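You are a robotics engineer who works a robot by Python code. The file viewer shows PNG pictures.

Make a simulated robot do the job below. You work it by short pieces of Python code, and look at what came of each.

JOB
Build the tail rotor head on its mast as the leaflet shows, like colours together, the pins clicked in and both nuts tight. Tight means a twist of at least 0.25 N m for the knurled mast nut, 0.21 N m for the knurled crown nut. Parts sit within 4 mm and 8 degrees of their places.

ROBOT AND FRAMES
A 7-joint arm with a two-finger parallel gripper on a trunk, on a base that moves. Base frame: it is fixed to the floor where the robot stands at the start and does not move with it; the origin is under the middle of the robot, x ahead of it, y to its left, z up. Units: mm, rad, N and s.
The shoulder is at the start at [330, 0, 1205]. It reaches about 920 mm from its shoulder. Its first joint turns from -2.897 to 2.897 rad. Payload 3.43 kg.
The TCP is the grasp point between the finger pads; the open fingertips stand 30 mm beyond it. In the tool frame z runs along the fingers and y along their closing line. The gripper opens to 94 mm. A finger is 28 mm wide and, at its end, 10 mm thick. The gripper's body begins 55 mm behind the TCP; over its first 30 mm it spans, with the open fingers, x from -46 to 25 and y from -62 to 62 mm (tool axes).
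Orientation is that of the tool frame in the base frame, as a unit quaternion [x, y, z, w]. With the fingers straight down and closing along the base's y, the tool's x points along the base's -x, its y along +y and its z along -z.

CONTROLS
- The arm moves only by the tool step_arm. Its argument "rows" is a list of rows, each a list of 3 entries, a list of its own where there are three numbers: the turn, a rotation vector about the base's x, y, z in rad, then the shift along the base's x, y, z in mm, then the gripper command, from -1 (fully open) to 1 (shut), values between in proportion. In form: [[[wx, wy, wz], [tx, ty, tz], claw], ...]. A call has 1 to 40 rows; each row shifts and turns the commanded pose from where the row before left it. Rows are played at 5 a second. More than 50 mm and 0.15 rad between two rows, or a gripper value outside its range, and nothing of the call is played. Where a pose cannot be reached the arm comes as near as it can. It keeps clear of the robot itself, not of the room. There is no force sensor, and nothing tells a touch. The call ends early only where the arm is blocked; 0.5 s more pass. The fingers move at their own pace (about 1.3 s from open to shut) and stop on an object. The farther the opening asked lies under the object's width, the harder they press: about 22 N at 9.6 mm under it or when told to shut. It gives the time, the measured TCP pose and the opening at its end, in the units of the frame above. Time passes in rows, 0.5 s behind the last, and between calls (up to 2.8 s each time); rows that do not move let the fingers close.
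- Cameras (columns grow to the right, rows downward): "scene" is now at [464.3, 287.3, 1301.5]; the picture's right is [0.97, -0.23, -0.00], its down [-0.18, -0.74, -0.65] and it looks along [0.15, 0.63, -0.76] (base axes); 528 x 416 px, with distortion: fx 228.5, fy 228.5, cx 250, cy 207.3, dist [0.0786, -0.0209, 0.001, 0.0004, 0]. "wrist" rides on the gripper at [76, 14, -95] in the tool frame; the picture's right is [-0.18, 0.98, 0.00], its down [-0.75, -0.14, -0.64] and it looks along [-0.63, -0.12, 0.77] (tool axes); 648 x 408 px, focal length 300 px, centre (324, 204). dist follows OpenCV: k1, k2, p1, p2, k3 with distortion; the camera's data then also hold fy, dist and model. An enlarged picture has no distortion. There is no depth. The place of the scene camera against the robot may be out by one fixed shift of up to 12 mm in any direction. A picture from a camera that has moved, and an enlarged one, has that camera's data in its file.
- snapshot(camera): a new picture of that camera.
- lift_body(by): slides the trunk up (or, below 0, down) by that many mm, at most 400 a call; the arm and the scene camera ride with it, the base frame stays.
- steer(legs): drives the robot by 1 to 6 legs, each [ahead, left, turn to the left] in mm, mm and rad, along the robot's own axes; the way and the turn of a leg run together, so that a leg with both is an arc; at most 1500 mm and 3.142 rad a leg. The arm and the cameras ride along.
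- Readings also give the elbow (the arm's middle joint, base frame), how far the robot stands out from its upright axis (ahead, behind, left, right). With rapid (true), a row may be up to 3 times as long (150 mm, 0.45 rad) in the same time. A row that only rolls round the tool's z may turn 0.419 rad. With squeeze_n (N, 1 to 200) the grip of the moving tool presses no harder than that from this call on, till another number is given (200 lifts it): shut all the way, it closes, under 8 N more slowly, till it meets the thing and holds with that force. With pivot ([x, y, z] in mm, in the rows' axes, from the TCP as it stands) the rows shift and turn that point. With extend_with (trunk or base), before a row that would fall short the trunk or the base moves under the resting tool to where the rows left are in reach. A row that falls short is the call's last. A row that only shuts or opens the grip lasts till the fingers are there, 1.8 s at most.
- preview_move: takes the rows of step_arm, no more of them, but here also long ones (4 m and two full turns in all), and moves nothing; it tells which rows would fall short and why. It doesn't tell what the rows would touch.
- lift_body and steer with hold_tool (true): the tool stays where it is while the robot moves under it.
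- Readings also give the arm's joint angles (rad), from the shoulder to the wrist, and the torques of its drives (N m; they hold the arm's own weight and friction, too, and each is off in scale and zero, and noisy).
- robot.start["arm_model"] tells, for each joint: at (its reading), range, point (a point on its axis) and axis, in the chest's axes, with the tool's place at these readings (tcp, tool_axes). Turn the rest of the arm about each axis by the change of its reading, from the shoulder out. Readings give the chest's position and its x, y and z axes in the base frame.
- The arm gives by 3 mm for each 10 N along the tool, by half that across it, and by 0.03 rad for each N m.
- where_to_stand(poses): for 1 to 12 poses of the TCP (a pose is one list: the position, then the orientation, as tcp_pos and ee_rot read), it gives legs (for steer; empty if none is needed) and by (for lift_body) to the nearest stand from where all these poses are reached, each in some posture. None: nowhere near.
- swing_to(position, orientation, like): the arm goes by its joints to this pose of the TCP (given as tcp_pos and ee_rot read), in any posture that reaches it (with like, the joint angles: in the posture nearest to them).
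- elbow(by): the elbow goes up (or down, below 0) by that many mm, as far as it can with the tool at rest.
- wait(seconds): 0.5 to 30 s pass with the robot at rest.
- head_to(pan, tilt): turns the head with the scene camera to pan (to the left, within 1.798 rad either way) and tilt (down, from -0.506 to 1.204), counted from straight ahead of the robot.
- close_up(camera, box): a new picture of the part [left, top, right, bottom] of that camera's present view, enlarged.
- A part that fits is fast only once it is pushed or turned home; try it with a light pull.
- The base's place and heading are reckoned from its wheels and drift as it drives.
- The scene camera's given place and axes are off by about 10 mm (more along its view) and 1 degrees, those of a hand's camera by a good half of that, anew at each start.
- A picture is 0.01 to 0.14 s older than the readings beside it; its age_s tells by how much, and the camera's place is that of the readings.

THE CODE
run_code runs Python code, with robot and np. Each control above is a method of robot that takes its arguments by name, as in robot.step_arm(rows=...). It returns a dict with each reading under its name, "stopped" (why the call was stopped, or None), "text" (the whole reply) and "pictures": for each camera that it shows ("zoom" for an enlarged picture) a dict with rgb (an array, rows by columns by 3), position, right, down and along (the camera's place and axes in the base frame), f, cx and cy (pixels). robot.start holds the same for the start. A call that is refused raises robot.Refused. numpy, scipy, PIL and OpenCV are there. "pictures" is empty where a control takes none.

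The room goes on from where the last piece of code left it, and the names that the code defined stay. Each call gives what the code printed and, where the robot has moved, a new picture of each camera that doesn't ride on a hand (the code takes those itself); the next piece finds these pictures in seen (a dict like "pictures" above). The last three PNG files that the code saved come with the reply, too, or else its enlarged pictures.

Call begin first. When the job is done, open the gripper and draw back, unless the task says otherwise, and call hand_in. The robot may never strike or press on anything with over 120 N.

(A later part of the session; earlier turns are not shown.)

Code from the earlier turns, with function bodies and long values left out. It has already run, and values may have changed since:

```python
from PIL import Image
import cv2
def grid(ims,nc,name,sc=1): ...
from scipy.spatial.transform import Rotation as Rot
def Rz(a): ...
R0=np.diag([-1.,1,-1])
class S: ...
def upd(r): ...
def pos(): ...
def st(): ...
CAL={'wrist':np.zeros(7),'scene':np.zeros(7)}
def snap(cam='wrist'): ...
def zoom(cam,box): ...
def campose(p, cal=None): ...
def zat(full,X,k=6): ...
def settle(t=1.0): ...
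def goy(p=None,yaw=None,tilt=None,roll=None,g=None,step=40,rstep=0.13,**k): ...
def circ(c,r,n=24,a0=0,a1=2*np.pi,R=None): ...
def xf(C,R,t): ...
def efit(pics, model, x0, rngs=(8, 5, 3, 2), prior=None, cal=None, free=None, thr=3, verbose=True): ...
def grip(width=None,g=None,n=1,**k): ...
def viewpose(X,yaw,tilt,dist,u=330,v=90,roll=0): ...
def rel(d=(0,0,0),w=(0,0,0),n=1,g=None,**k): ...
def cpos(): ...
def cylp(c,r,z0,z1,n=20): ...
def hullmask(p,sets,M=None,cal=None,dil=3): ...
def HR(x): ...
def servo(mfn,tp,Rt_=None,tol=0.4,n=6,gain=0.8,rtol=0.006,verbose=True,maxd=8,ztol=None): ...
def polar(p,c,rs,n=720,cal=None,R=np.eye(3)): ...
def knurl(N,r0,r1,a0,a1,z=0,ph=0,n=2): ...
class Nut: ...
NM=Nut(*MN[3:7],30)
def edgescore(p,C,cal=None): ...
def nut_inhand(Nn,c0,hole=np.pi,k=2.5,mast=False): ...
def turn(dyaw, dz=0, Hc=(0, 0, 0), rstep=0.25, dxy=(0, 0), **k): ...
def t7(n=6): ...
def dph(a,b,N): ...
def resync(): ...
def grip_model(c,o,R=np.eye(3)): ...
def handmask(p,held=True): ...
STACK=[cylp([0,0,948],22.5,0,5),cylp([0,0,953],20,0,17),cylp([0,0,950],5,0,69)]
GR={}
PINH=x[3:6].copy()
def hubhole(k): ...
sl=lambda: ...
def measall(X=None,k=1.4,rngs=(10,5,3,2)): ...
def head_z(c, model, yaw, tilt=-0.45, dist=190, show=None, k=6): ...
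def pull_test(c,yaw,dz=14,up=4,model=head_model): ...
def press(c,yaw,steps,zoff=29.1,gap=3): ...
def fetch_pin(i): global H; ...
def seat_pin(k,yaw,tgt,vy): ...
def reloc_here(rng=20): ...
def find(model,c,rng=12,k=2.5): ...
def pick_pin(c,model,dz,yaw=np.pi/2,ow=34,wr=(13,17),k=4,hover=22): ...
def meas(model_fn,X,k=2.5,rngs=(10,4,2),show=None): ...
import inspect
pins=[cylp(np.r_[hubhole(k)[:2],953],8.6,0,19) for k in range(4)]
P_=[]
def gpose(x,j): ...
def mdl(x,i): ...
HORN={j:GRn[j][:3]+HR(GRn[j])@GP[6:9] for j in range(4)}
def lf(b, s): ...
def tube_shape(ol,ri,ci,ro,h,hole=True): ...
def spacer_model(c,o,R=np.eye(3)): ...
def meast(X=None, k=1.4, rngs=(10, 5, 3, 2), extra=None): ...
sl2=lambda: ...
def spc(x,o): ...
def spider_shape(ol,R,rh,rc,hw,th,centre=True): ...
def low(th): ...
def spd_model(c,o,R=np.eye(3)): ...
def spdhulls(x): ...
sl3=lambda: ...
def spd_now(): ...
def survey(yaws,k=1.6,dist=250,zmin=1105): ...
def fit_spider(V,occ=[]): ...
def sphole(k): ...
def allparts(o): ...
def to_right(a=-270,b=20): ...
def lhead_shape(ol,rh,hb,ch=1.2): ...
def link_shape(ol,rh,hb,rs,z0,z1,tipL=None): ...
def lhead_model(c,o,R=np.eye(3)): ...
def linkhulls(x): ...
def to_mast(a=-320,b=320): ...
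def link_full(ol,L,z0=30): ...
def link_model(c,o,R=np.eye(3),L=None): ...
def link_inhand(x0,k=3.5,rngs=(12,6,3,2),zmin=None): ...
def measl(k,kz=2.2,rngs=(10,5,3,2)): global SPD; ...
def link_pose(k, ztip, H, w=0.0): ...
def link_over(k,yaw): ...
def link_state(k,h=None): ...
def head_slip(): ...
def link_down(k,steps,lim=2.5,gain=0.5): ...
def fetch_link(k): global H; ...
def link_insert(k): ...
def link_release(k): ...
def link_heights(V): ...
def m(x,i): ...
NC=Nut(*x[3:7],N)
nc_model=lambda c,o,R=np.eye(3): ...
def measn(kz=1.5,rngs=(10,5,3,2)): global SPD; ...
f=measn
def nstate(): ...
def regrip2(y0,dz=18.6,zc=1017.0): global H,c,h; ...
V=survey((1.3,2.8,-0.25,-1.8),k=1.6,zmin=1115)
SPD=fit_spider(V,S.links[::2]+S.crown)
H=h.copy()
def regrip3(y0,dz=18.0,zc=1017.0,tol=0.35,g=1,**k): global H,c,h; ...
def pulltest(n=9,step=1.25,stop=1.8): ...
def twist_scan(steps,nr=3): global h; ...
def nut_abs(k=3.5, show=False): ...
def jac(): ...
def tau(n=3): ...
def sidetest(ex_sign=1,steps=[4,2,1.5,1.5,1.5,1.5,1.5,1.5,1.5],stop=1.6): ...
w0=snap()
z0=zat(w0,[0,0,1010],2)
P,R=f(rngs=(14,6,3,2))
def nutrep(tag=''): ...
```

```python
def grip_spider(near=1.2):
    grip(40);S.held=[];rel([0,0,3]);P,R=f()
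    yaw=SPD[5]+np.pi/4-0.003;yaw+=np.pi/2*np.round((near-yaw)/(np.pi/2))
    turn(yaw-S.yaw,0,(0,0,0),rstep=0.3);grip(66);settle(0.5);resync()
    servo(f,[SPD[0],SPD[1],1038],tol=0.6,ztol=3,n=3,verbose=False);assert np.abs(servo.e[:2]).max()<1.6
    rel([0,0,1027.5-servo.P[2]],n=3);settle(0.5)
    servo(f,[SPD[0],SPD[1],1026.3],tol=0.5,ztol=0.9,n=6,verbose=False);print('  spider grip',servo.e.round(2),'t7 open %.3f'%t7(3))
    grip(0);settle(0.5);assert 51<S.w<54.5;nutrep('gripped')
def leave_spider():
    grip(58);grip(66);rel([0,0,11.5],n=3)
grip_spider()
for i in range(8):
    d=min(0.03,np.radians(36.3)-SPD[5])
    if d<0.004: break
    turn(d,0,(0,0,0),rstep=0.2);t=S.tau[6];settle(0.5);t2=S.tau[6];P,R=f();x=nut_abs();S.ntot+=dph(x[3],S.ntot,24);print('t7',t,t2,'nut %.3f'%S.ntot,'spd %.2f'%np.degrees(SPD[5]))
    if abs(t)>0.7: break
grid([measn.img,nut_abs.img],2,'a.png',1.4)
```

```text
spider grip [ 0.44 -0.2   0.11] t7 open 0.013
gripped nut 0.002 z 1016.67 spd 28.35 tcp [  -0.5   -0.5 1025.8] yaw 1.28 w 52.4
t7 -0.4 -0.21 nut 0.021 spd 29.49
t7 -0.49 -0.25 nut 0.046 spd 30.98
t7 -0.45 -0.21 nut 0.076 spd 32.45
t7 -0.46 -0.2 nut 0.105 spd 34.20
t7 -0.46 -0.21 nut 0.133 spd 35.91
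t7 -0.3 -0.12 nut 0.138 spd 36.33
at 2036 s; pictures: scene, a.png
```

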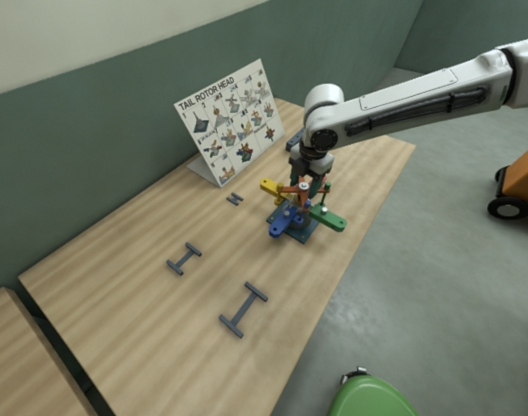

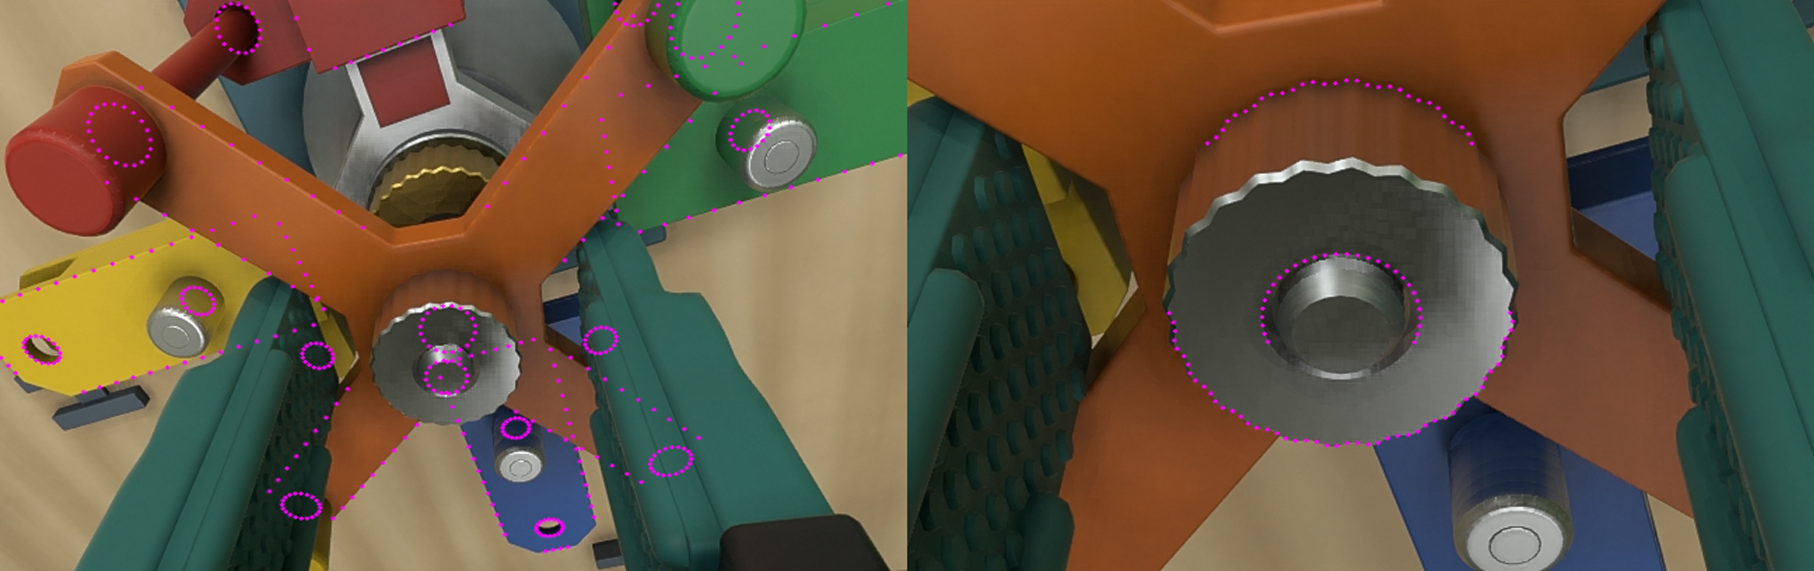

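```python
leave_spider()
regrip3(3.2,dz=18.3,zc=1016.8)
def strokes(steps,rstep=0.2):
    for s_ in steps:
        turn(-s_,0,(0,0,0),rstep=rstep);t=S.tau[6];hh=nut_inhand(NC,H[:3],hole=2.0,k=3.2);P,R=f();ty=Rot.from_matrix(R@R0).as_euler('ZYX')[0];x=nut_abs()
        S.ntot+=dph(x[3]+s_*0.3,S.ntot,24)-s_*0.3 if s_<0.3 else dph(x[3]+0.09,S.ntot,24)-0.09
        print('step %.2f t7 %.2f'%(s_,t),'nut %.3f (%.3f/%.3f)'%(S.ntot,x[3],(ty+hh[5])%(np.pi/12)),'ph %.3f'%(hh[5]%(np.pi/12)),'spd %.2f'%np.degrees(SPD[5]),'tcp',P.round(1),'yaw %.2f'%S.yaw,'w',S.w)
strokes([0.1]*10)
grid([measn.img,nut_abs.img],2,'a.png',1.4)
```

```text
regrip [-0.23 -0.31 -0.39] t7 open 0.007
yaw 3.200 lag -0.0006 nut [  -0.08    0.01 1017.15] hand [  0.188  -0.143 -17.89    0.012   0.008   0.086] tcp-cmd [-0.5  0.5  0.3] w 27.3 t7 0.02 q7 -2.683
  abs phase 0.145 spd 36.64
step 0.10 t7 0.03 nut 0.137 (0.137/0.145) ph 0.185 spd 36.85 tcp [   0.2   -0.5 1035.2] yaw 3.10 w 26.7
step 0.10 t7 0.24 nut 0.133 (0.133/0.133) ph 0.004 spd 37.95 tcp [  -0.    -0.2 1035.2] yaw 3.00 w 26.6
step 0.10 t7 0.26 nut 0.098 (0.098/0.107) ph 0.076 spd 37.23 tcp [   0.2    0.4 1035.3] yaw 2.90 w 26.7
step 0.10 t7 0.24 nut 0.095 (0.095/0.092) ph 0.161 spd 36.70 tcp [  -0.7    0.7 1035.1] yaw 2.80 w 27.0
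step 0.10 t7 0.05 nut 0.089 (0.089/0.085) ph 0.259 spd 34.88 tcp [  -0.5    0.7 1035.4] yaw 2.70 w 27.1
step 0.10 t7 0.04 nut 0.083 (0.083/0.079) ph 0.095 spd 34.77 tcp [  -0.4    0.8 1035.4] yaw 2.60 w 26.9
step 0.10 t7 0.13 nut -0.019 (0.243/0.074) ph 0.191 spd 34.83 tcp [  -0.2    0.2 1035.4] yaw 2.50 w 26.6
step 0.10 t7 0.21 nut 0.072 (0.072/0.066) ph 0.013 spd 34.41 tcp [  -0.4    0.3 1035.6] yaw 2.40 w 26.5
step 0.10 t7 0.26 nut 0.057 (0.057/0.067) ph 0.114 spd 33.86 tcp [  -0.5    0.4 1035.3] yaw 2.30 w 26.7
step 0.10 t7 0.18 nut 0.056 (0.056/0.049) ph 0.199 spd 33.42 tcp [  -0.4    0.2 1035. ] yaw 2.20 w 27.0
at 2051 s; pictures: scene, a.png
```

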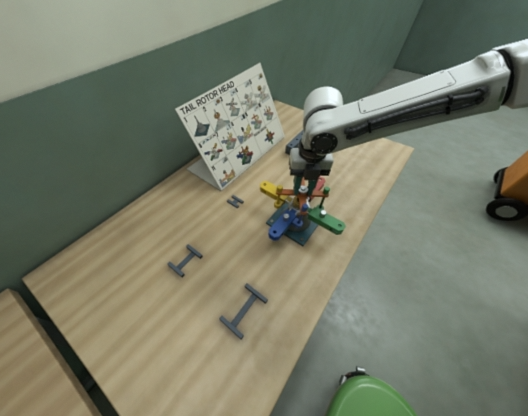

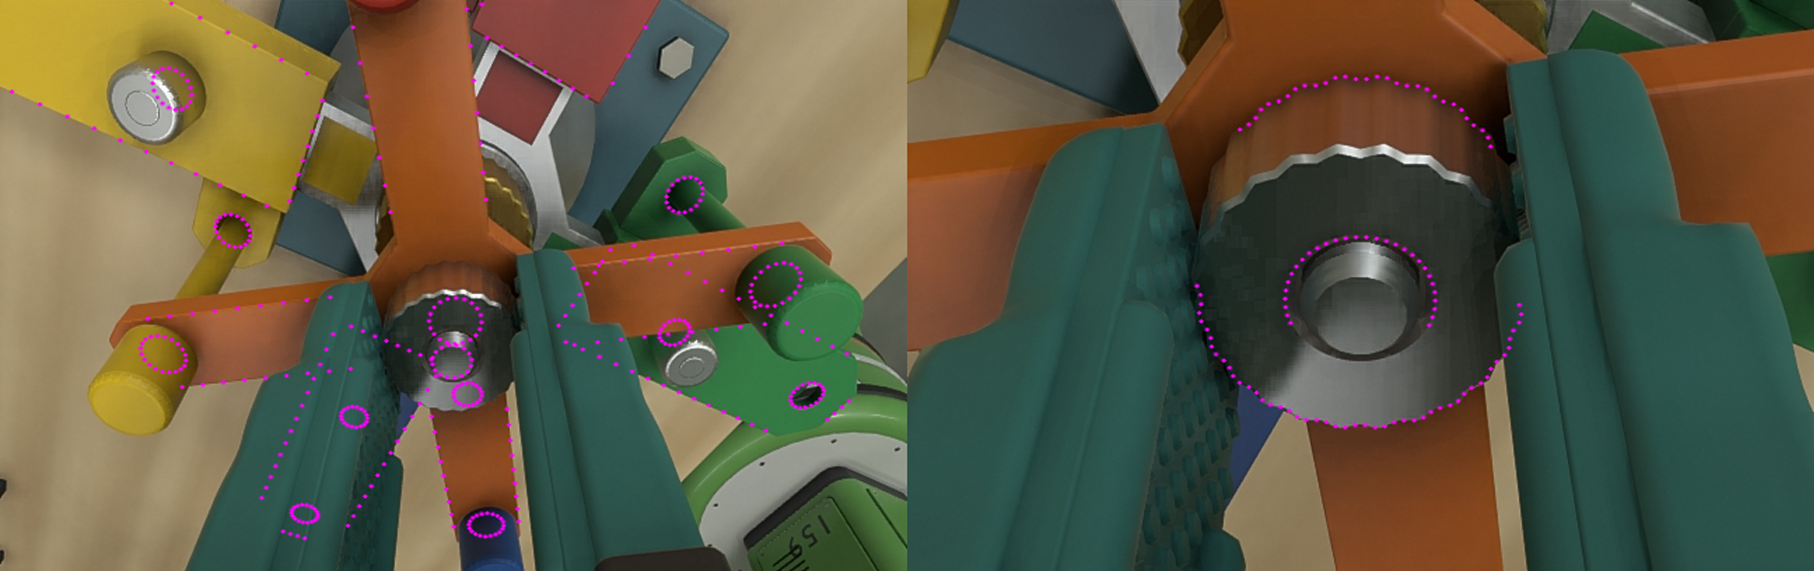

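```python
S.ntot=0.055
for i in range(8):
    if S.yaw-0.52<-2.25 or np.degrees(SPD[5])<30.6: break
    strokes([0.36 if i==0 else 0.524],rstep=0.2)
grid([measn.img,nut_abs.img],2,'a.png',1.4)
```

```text
step 0.36 t7 0.29 nut 0.048 (0.048/0.046) ph 0.027 spd 33.19 tcp [  -0.4    0.6 1035. ] yaw 1.84 w 26.8
step 0.52 t7 0.27 nut 0.033 (0.033/0.034) ph 0.022 spd 33.91 tcp [  -0.2   -0.4 1035.2] yaw 1.32 w 26.8
step 0.52 t7 0.22 nut 0.016 (0.016/0.010) ph 0.002 spd 31.70 tcp [  -0.2    0.1 1035.3] yaw 0.79 w 26.8
step 0.52 t7 0.16 nut 0.007 (0.007/0.261) ph 0.248 spd 31.26 tcp [  -1.     0.2 1035.1] yaw 0.27 w 26.9
step 0.52 t7 0.18 nut -0.007 (0.255/0.258) ph 0.247 spd 32.14 tcp [  -1.3    0.4 1035. ] yaw -0.26 w 26.8
step 0.52 t7 0.16 nut 0.020 (0.020/0.245) ph 0.238 spd 32.02 tcp [  -0.4    0.7 1035.8] yaw -0.78 w 26.8
step 0.52 t7 0.18 nut -0.023 (0.239/0.236) ph 0.233 spd 29.79 tcp [   0.3    0.5 1035.2] yaw -1.30 w 26.8
at 2058 s; pictures: scene, a.png
```

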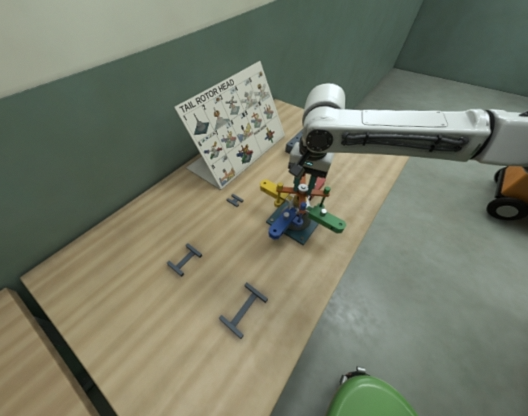

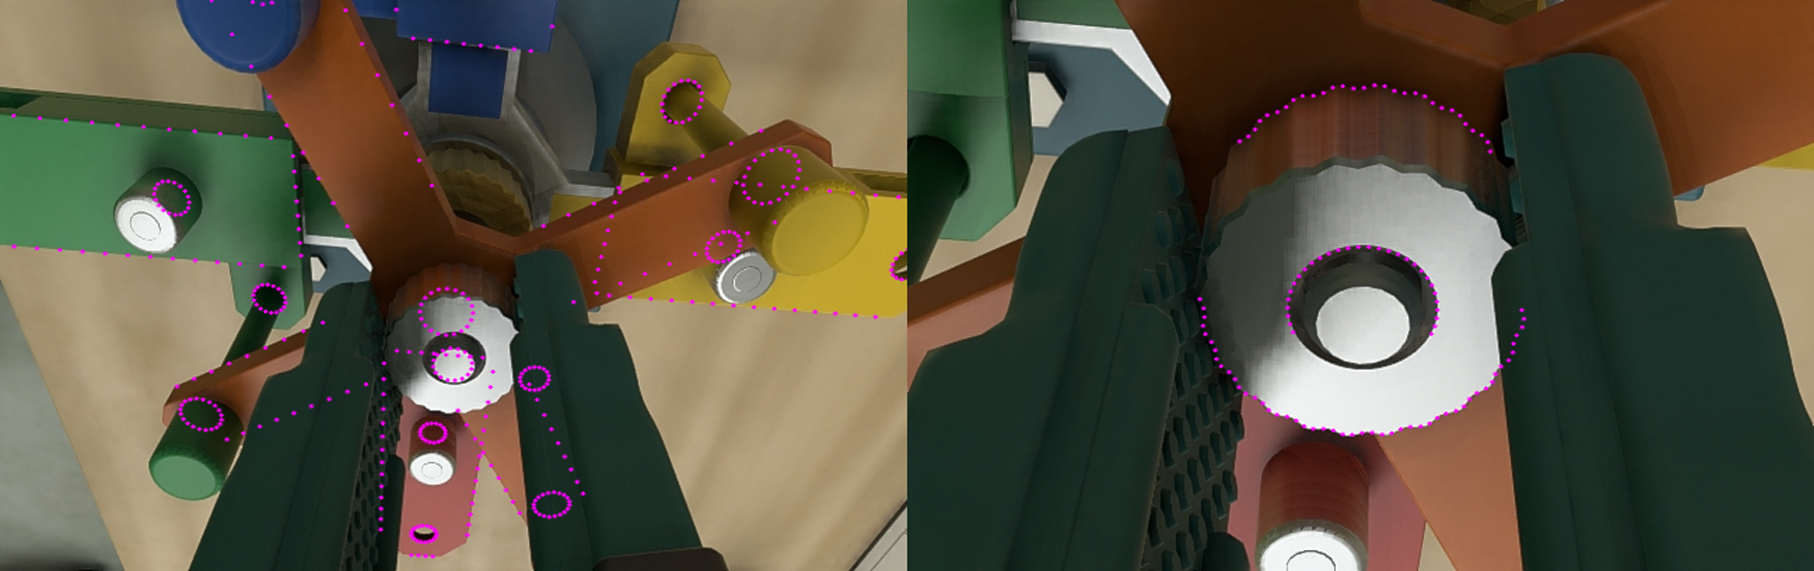

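```python
grip(40);S.held=[];rel([0,0,75],n=4);resync()
SPD[5]=np.radians(30.5);SPD[:2]=[-0.3,-0.2]
def relinks(): S.links=sum([[cylp(sphole(k),10,0,19),np.vstack([cylp(sphole(k),5.5,0,0),cylp(HORN[k],5,0,0)])] for k in range(4)],[])
relinks();Vold=V
V=survey((-1.8,-0.25,1.3,2.8),k=1.6,zmin=1115)
SPD=fit_spider(V,S.links[::2]+S.crown);print(SPD.round(4),np.degrees(SPD[5]))
LH=link_heights(V)
for k in range(4): print(k,(LH[k]-HORN[k]).round(2))
zs=[v[1] for v in V]
for j in range(4):
    c0=np.r_[hubhole(j)[:2],971.4]
    ps=[]
    for z in zs: q=dict(z);q['mask']=hullmask(z,spdhulls(SPD)+S.links,z['mask'].copy());ps.append(q)
    y=efit(ps,lambda y,i:circ(y,PINH[0],20),c0,rngs=(4,2),cal=lambda y,i:fit_spider.cal[i],thr=0.8,verbose=False);print('pin',j,y.round(2),len(efit.r),np.median(np.abs(efit.r)).round(2))
grid([v[1]['rgb'] for v in V],2,'a.png',1.4)
```

```text
fit n 1699 / 4144 med 0.18 inl 0.96
[  -0.3935   -0.3028 1003.3799    0.002    -0.0014    0.5194] 29.761219825793624
link 0 [  55.06   32.04 1021.73] rel hole [-0.16  0.55 18.21] 0.2
link 1 [ -32.55   55.33 1021.81] rel hole [-0.36  0.02 18.36] 0.24
link 2 [ -55.62  -31.91 1022.  ] rel hole [ 0.38  0.19 18.76] 0.26
link 3 [  31.48  -55.34 1022.06] rel hole [ 0.08  0.58 18.75] 0.29
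0 [ 0.37 -0.55 77.86]
1 [-0.49 -0.21 78.04]
2 [-0.54 -0.04 78.21]
3 [ 0.   -0.06 78.13]
pin 0 [ 74.78  -0.46 971.46] 80 0.51
pin 1 [  0.18  75.18 971.8 ] 80 0.67
pin 2 [-75.27   1.23 971.74] 79 0.34
pin 3 [ -1.13 -74.82 970.94] 75 0.38
at 2073 s; pictures: scene, a.png
```

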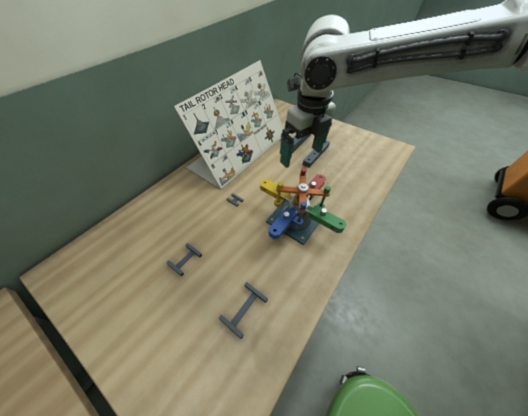

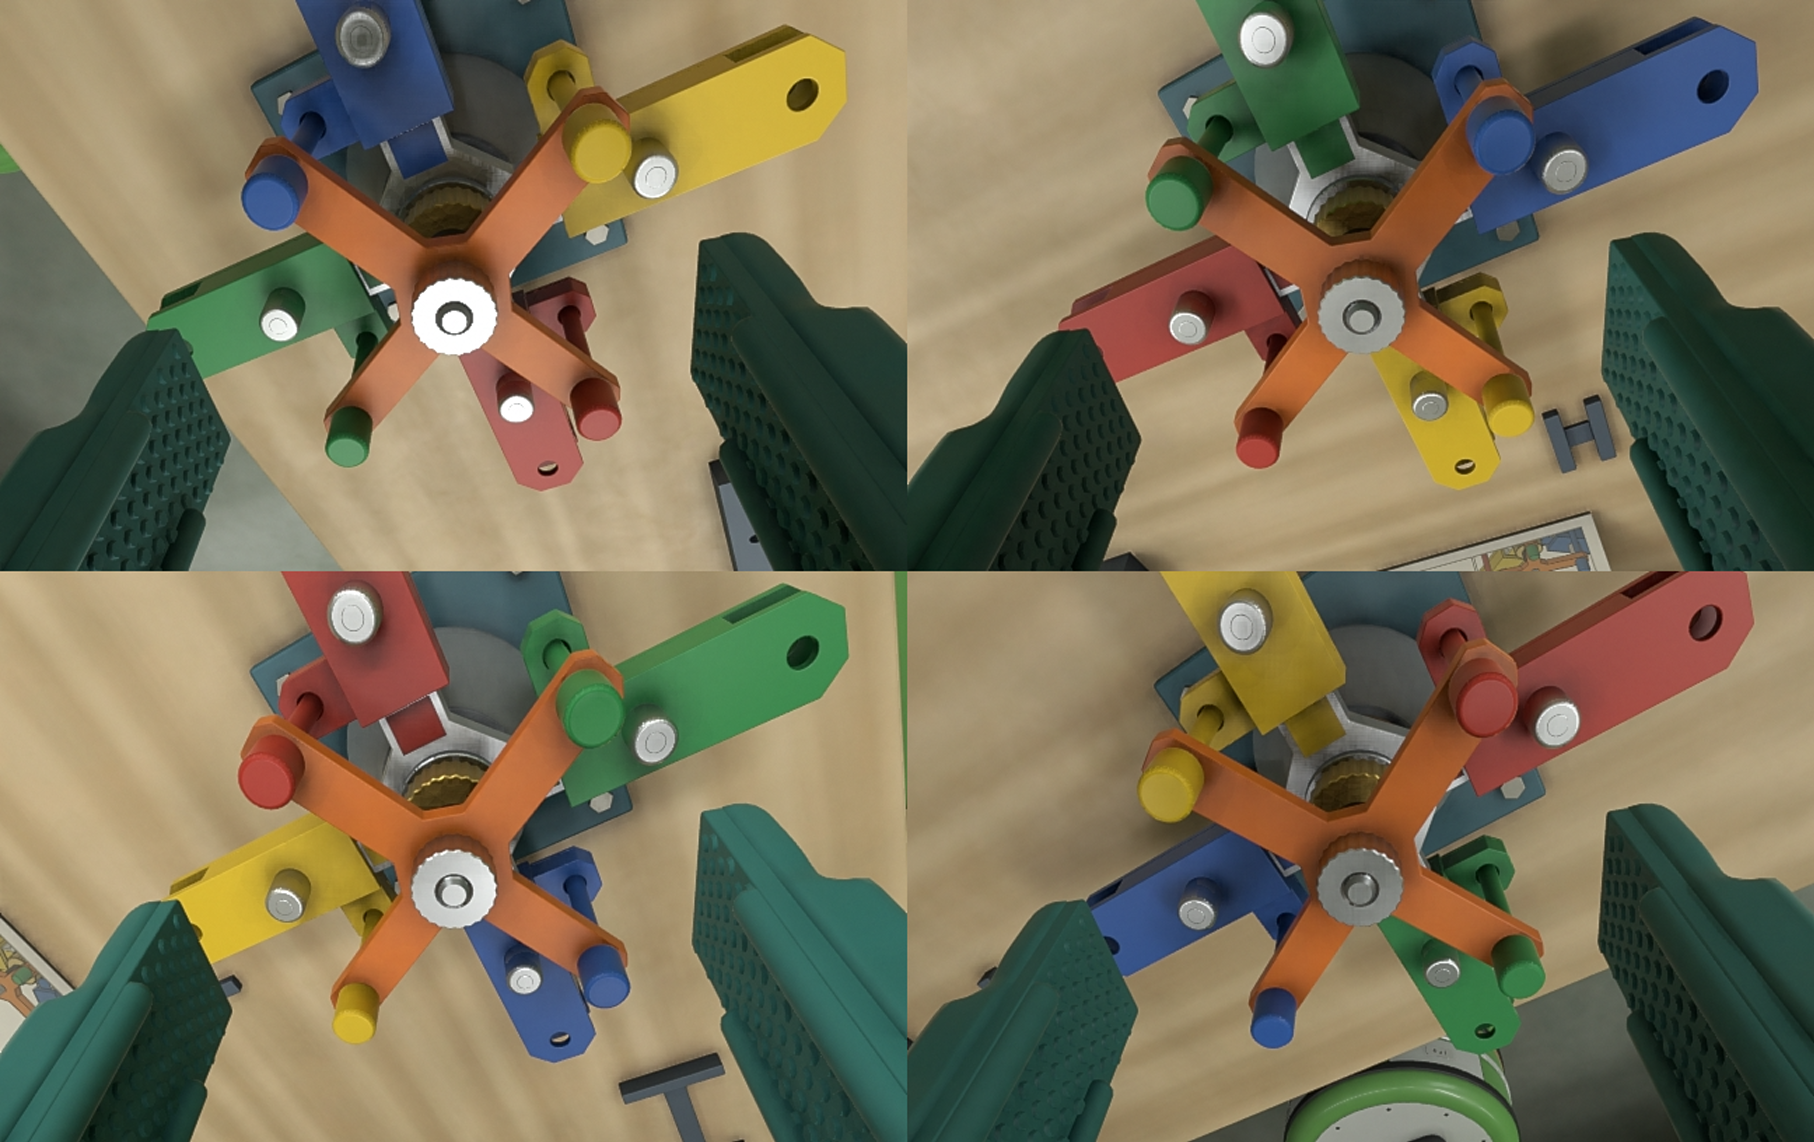

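```python
def mastnut_phase(z,cal):
    z=dict(z);o=campose(z,cal)[0];an=np.arctan2(o[1],o[0]);c0=np.array([0,0,970.])
    def C(ph,ph0): return xf(np.vstack([knurl(30,NM.r0-0.3,NM.r1-0.3,an-1.0,an+1.0,0,ph0),knurl(30,NM.r0,NM.r1,an-1,an+1,-NM.h,ph0)]),Rz(ph-ph0),c0)
    phs=np.arange(30)/30*2*np.pi/30;sc=[edgescore(z,C(p,p),cal) for p in phs];return phs[np.argmax(sc)].round(3),(max(sc)/np.mean(sc)).round(2)
old=[P_[4+5*i] for i in range(4)]
cal0=[]
for z in old:
    Cg=np.vstack([grip_model(GR[j][:3],None,HR(GR[j])) for j in GR])
    print('before spacer',)
    break
assert goy([0,-40,1120],1.4,0,0)
ims=[]
for yaw,tilt in ((1.3,-0.75),(2.6,-0.6)):
    p,R=viewpose([0,0,955],yaw,tilt,290,330,120);print(p.round())
    assert goy(np.r_[p[:2],1110],yaw,tilt,0);assert goy(p);settle(0.8)
    w=snap();z=zat(w,[0,0,960],1.7);z2=zat(w,[0,0,968],3.6);ims+=[z['rgb'],z2['rgb']]
    assert goy(np.r_[p[:2],1120])
grid(ims,2,'a.png',1.4)
```

```text
before spacer
[ -49. -154. 1052.]
[ 121.  -80. 1075.]
STOPPED None | ['out of reach, approached as far as the arm can: row 11 (row 11: joint 6 at its end (1 is at the shoulder); short by 17.0 mm and 0.105 rad)']
Traceback (most recent call last):
  File "code192", line 15, in <module>
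    assert goy(np.r_[p[:2],1110],yaw,tilt,0);assert goy(p);settle(0.8)
           ~~~^^^^^^^^^^^^^^^^^^^^^^^^^^^^^^
AssertionError
at 2082 s; pictures: scene, 5573_zoom.png, 5574_zoom.png
```

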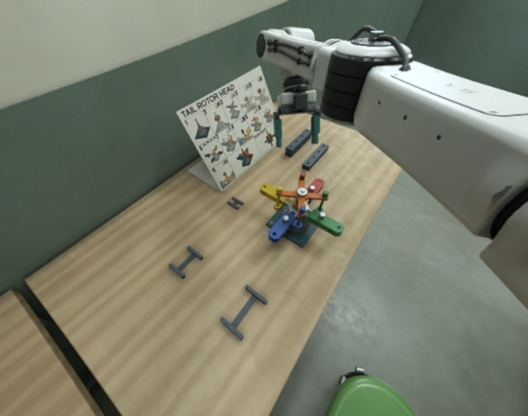

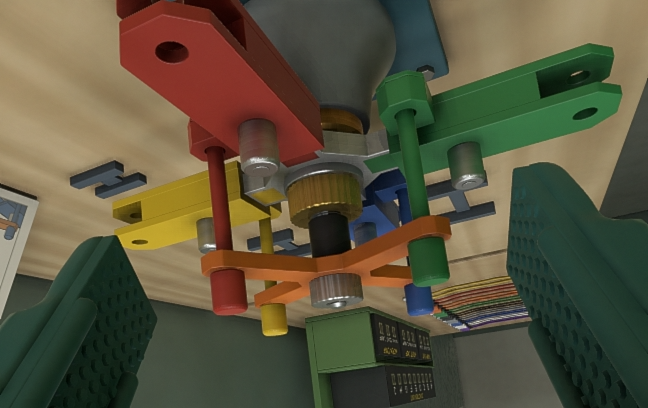

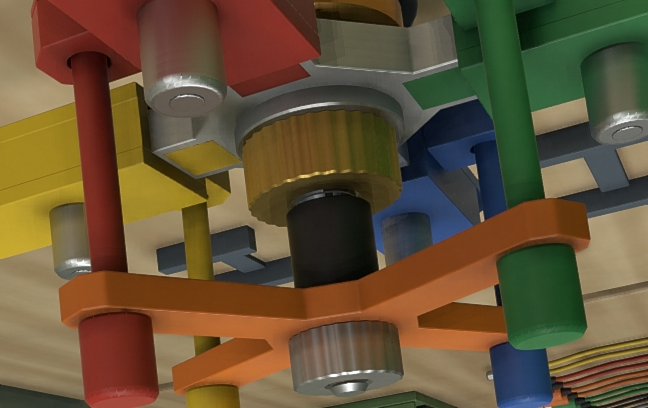

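```python
print(pos().round(),S.yaw,S.tilt)
print(goy([60,-60,1150],1.5,0,0));resync();st()
Cg=np.vstack([grip_model(GR[j][:3],None,HR(GR[j])) for j in GR])
def calfit(z,occ):
    q=dict(z);q['mask']=hullmask(z,occ,z['mask'].copy());c0=CAL['wrist']
    x=efit([q],lambda x,i:Cg,np.zeros(6),rngs=(6,3,2),prior=lambda x:np.r_[x[:3]/1.2,x[3:]/0.0015]*0.5,cal=lambda x,i:c0+np.r_[x,0],verbose=False,thr=1.5);return c0+np.r_[x,0]
def mph(z,cal):
    z=dict(z);o=campose(z,cal)[0];an=np.arctan2(o[1],o[0]);c0=np.array([0,0,969.8])
    phs=np.arange(40)/40*2*np.pi/30;sc=[edgescore(z,xf(knurl(30,NM.r0-0.3,NM.r1-0.3,an-0.6,an+0.6,0,p,4),np.eye(3),c0),cal) for p in phs];return float(phs[np.argmax(sc)].round(3)),float((max(sc)/np.mean(sc)).round(2))
print('before',[mph(z,calfit(z,STACK[:3]+pins)) for z in old])
print('now   ',[mph(V[i][1],fit_spider.cal[i]) for i in range(4)])
def crop(z,cal):
    o=campose(z,cal)[0];a=np.linspace(0,2*np.pi,720);return polar(z,np.array([0,0,969.8]),np.linspace(15,22,60),cal=cal).astype(np.uint8)
grid([crop(z,calfit(z,STACK[:3]+pins)) for z in old]+[crop(V[i][1],fit_spider.cal[i]) for i in range(4)],1,'a.png',2)
```

```text
[  91.  -93. 1111.] 2.38024789430462 -0.6167688496368805
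True
pos [  59.67  -59.24 1152.8 ] err [ 0.76 -0.33  0.43] [ 0.0005 -0.0001  0.0013] w 94.0 q [ 1.53  1.68 -1.79  1.82  1.63 -1.33 -1.23] elbow [-275.  -44. 1434.] chest [-325.  322. 1402.]
before [(0.136, 1.2), (0.115, 1.14), (0.094, 1.08), (0.11, 1.08)]
now    [(0.068, 1.09), (0.084, 1.03), (0.047, 1.09), (0.031, 1.07)]
at 2085 s; pictures: scene, a.png
```

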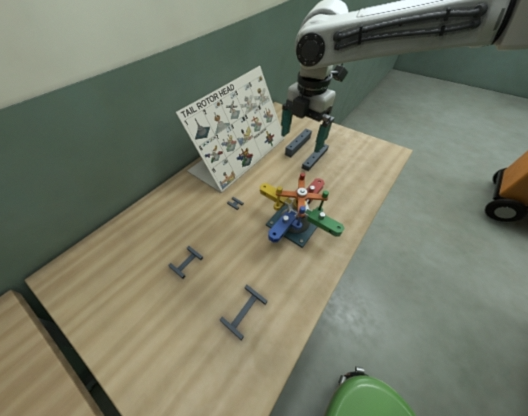

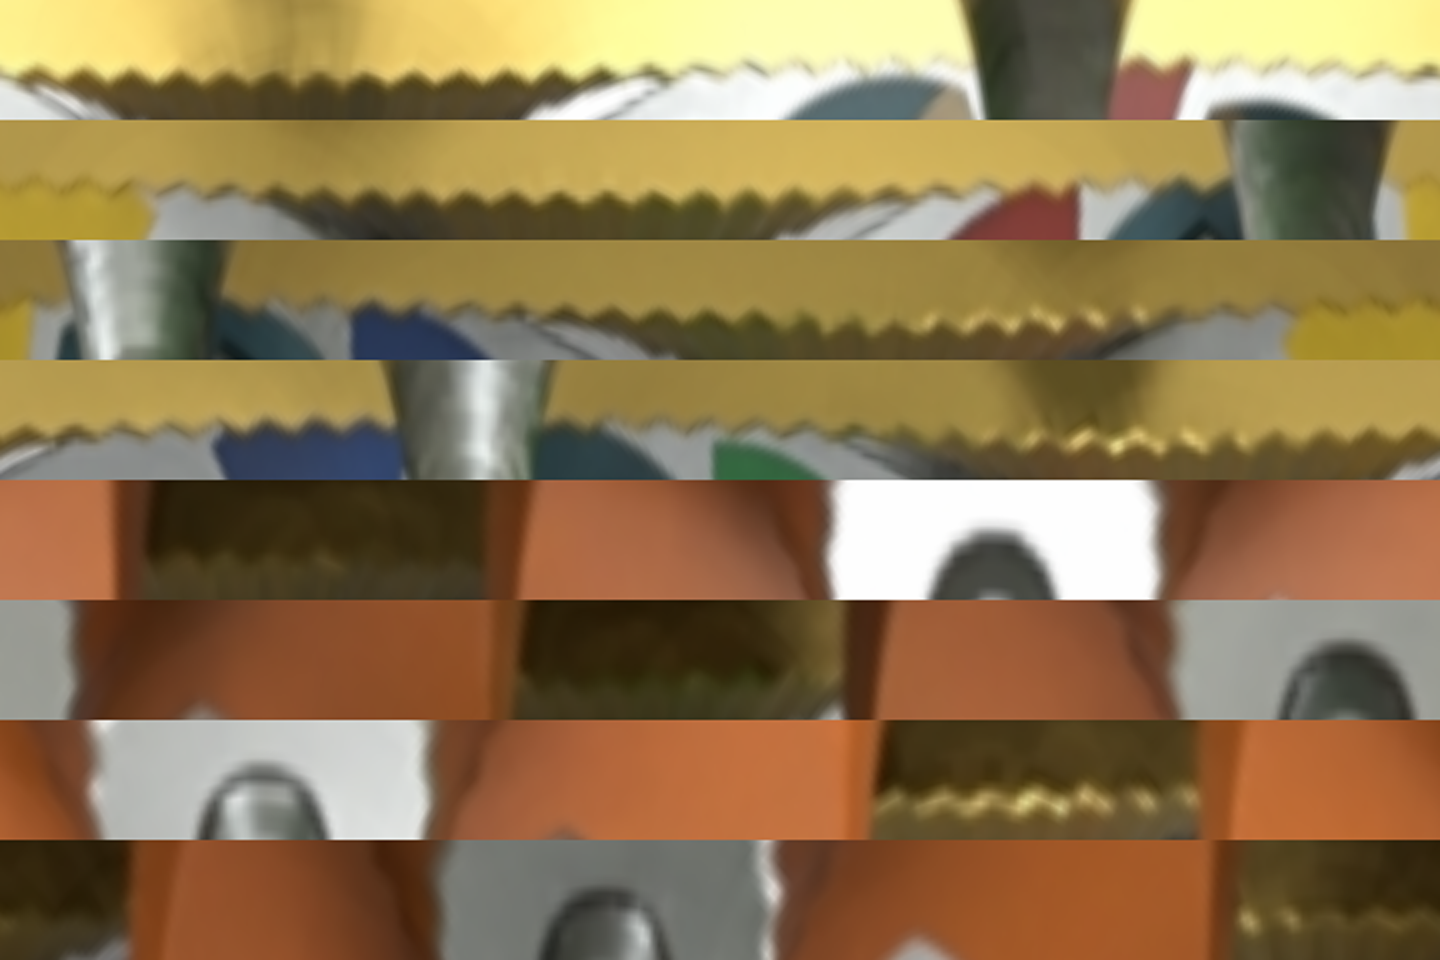

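```python
import os,glob
fs=sorted(glob.glob('*.png'),key=os.path.getmtime);print(os.getcwd(),len(fs),fs[:5],fs[-12:])
im=Image.open([x for x in fs if 'zoom' in x][-1]) if any('zoom' in x for x in fs) else None
print(im.info if im else None)
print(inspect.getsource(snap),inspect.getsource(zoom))
```

```text
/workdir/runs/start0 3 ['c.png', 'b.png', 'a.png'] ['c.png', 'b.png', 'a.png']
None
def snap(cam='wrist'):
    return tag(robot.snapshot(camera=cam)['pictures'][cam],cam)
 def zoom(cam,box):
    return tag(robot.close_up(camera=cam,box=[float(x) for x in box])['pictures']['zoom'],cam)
at 2085 s; pictures: none, as the robot has not moved
```

```python
assert goy([0,0,1090],1.3,0,0);settle(0.7);wn=snap();zn=zat(wn,[0,0,965],4)
def cal2(w,z,occ):
    ps=[]
    for p in (w,z):
        q=dict(p);M=p.get('mask');q['mask']=hullmask(p,occ,None if M is None else M.copy());ps.append(q)
    c0=CAL['wrist'];x=efit(ps,lambda x,i:Cg,np.zeros(6),rngs=(10,6,3,2),prior=lambda x:np.r_[x[:3]/1.2,x[3:]/0.0015]*0.5,cal=lambda x,i:c0+np.r_[x,0],verbose=False,thr=1.5);return c0+np.r_[x,0]
occ=STACK+pins+spdhulls(SPD)+S.links+S.crown
handmask(wn)
sets=[('before',P_[2+5*2],old[2],STACK[:3]+pins),('before',P_[2+5*3],old[3],STACK[:3]+pins),('after 1st',Vold[0][0],Vold[0][1],occ),('after slide',w0,z0,occ),('final',V[2][0],V[2][1],occ),('final',wn,zn,occ)]
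ims=[]
for nm,w,z,oc in sets:
    c=cal2(w,z,oc);I=polar(z,np.array([0,0,969.8]),np.linspace(16,25,110),n=2880,cal=c)[:,1640:2440]
    I=np.clip((I/ np.percentile(I,99))**0.7*255,0,255).astype(np.uint8).copy()
    for a in range(0,2880,96):
        if 1640<=a<2440: cv2.line(I,(a-1640,0),(a-1640,12),(255,0,255),1)
    cv2.putText(I,nm,(5,105),0,0.5,(0,255,255));ims.append(I)
grid(ims,1,'a.png',1.8)
```

```text
at 2087 s; pictures: scene, a.png
```

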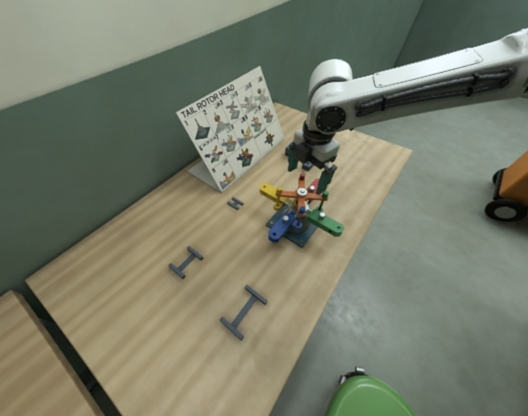

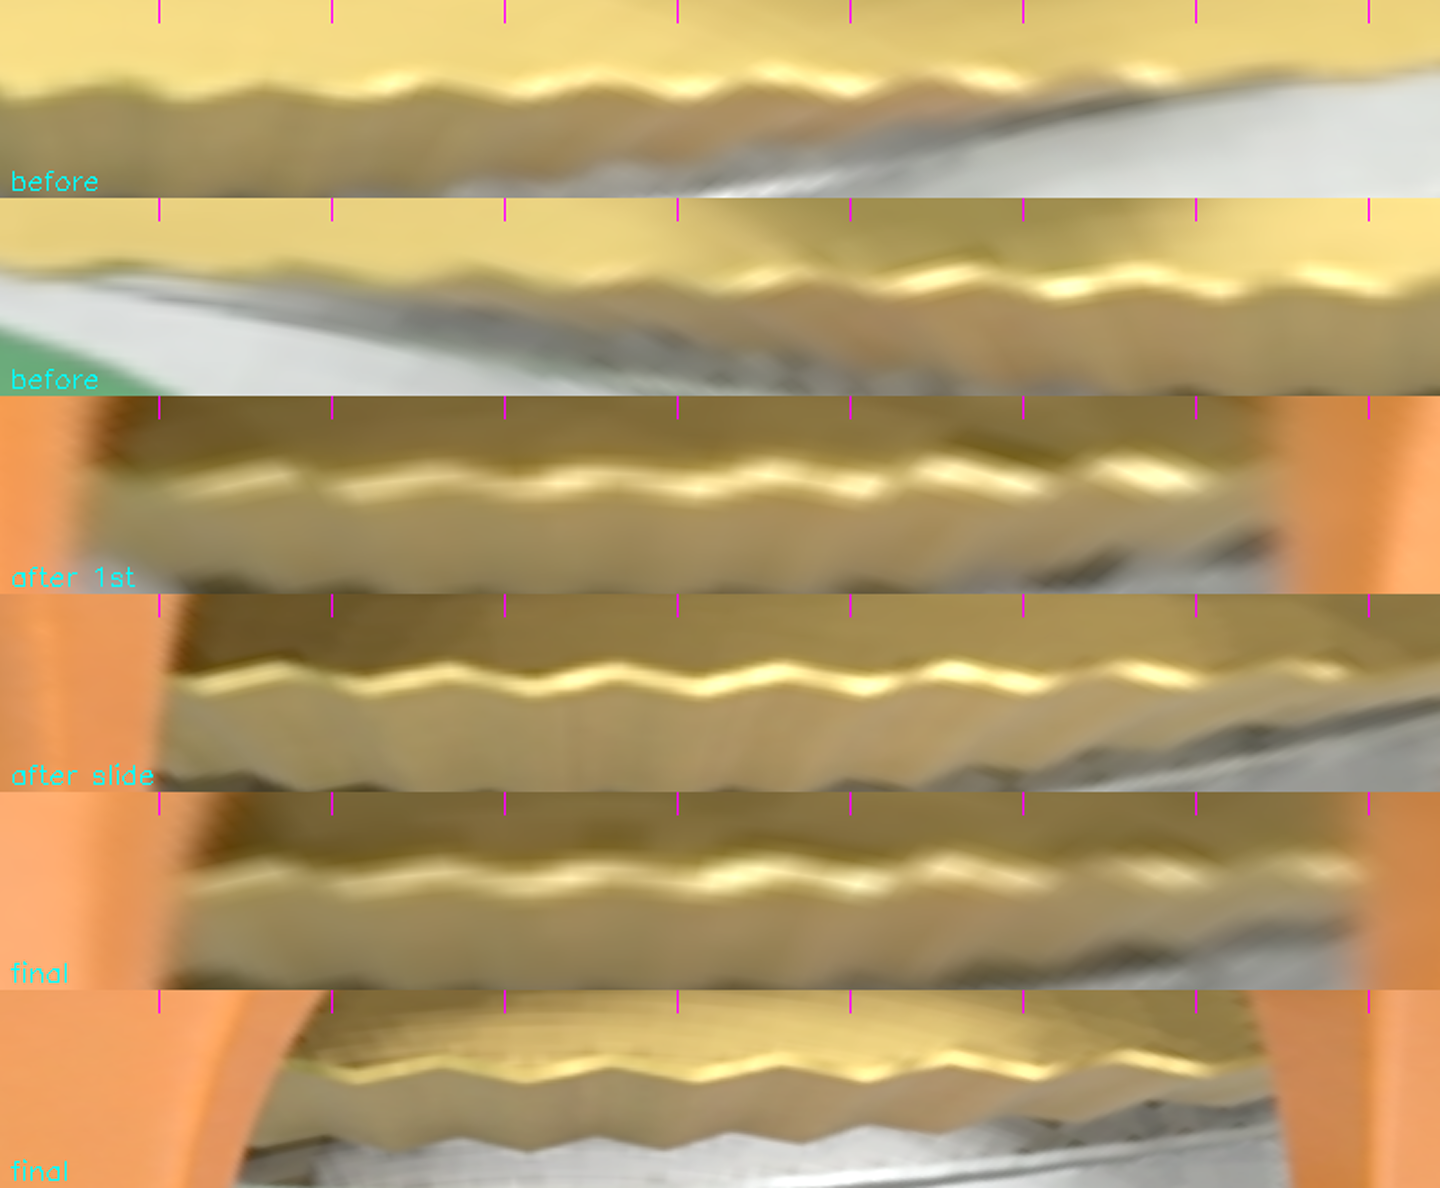

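```python
assert goy([0,0,1075],1.3,0,0,g=-1);settle(0.7);S.held=[]
P,R=f();print('crown',nut_abs().round(3),np.degrees(SPD[5]).round(2))
upd(robot.wait(seconds=20))
P,R=f();print('crown after 20 s',nut_abs().round(3),np.degrees(SPD[5]).round(2))
assert goy([0,0,1170]);print(goy([-40,-230,1230],0.8));settle(1);st()
zs=zat(snap('scene'),[0,0,960],3.5);Image.fromarray(zs['rgb']).resize((1056,832)).save('a.png')
```

```text
crown [  -0.33    -0.051 1017.014    0.24 ] 29.84
crown after 20 s [  -0.332   -0.08  1017.068    0.24 ] 29.83
True
pos [ -38.44 -230.82 1228.  ] err [ 1.56 -0.82 -2.  ] [-0.0006  0.0019  0.0065] w 94.0 q [ 1.68  1.74 -1.72  1.44  1.76 -1.44 -1.07] elbow [-329.  -47. 1472.] chest [-326.  323. 1413.]
at 2113 s; pictures: scene, a.png
```

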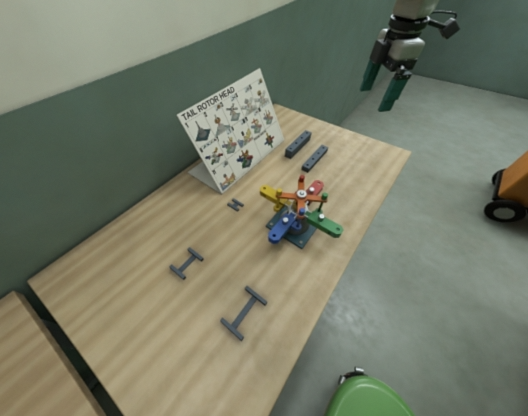

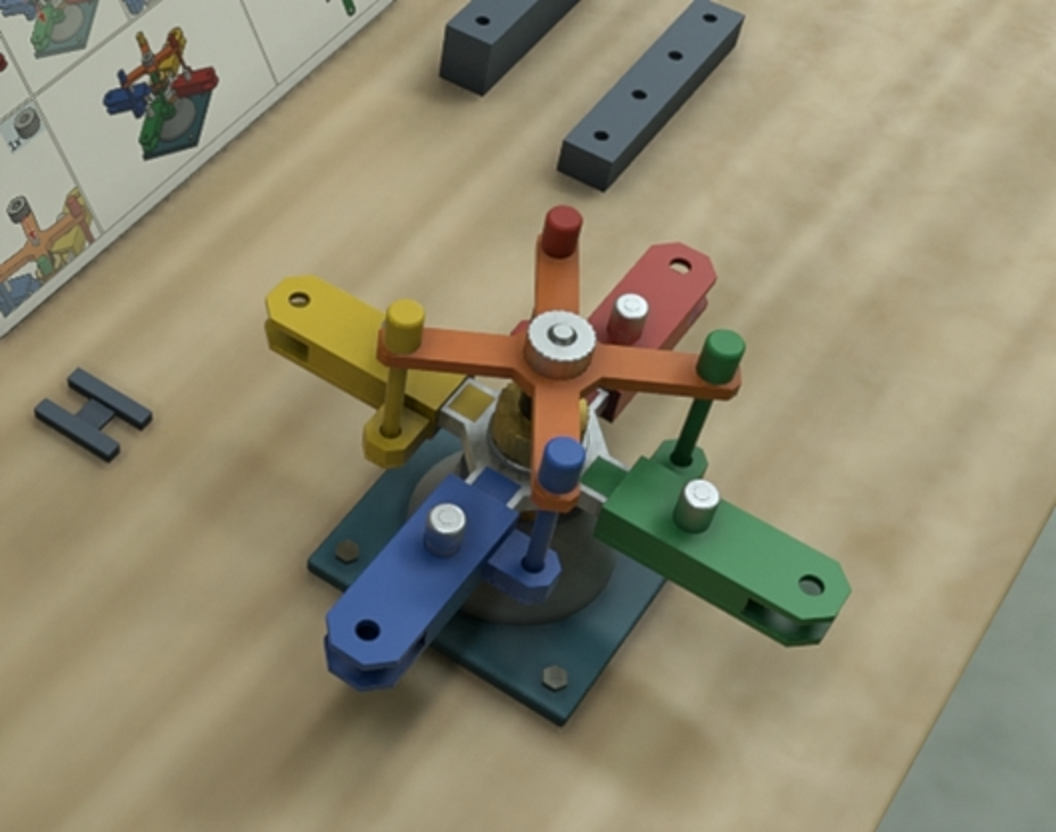

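Request:
hand_in()

```text
Handed in.
```

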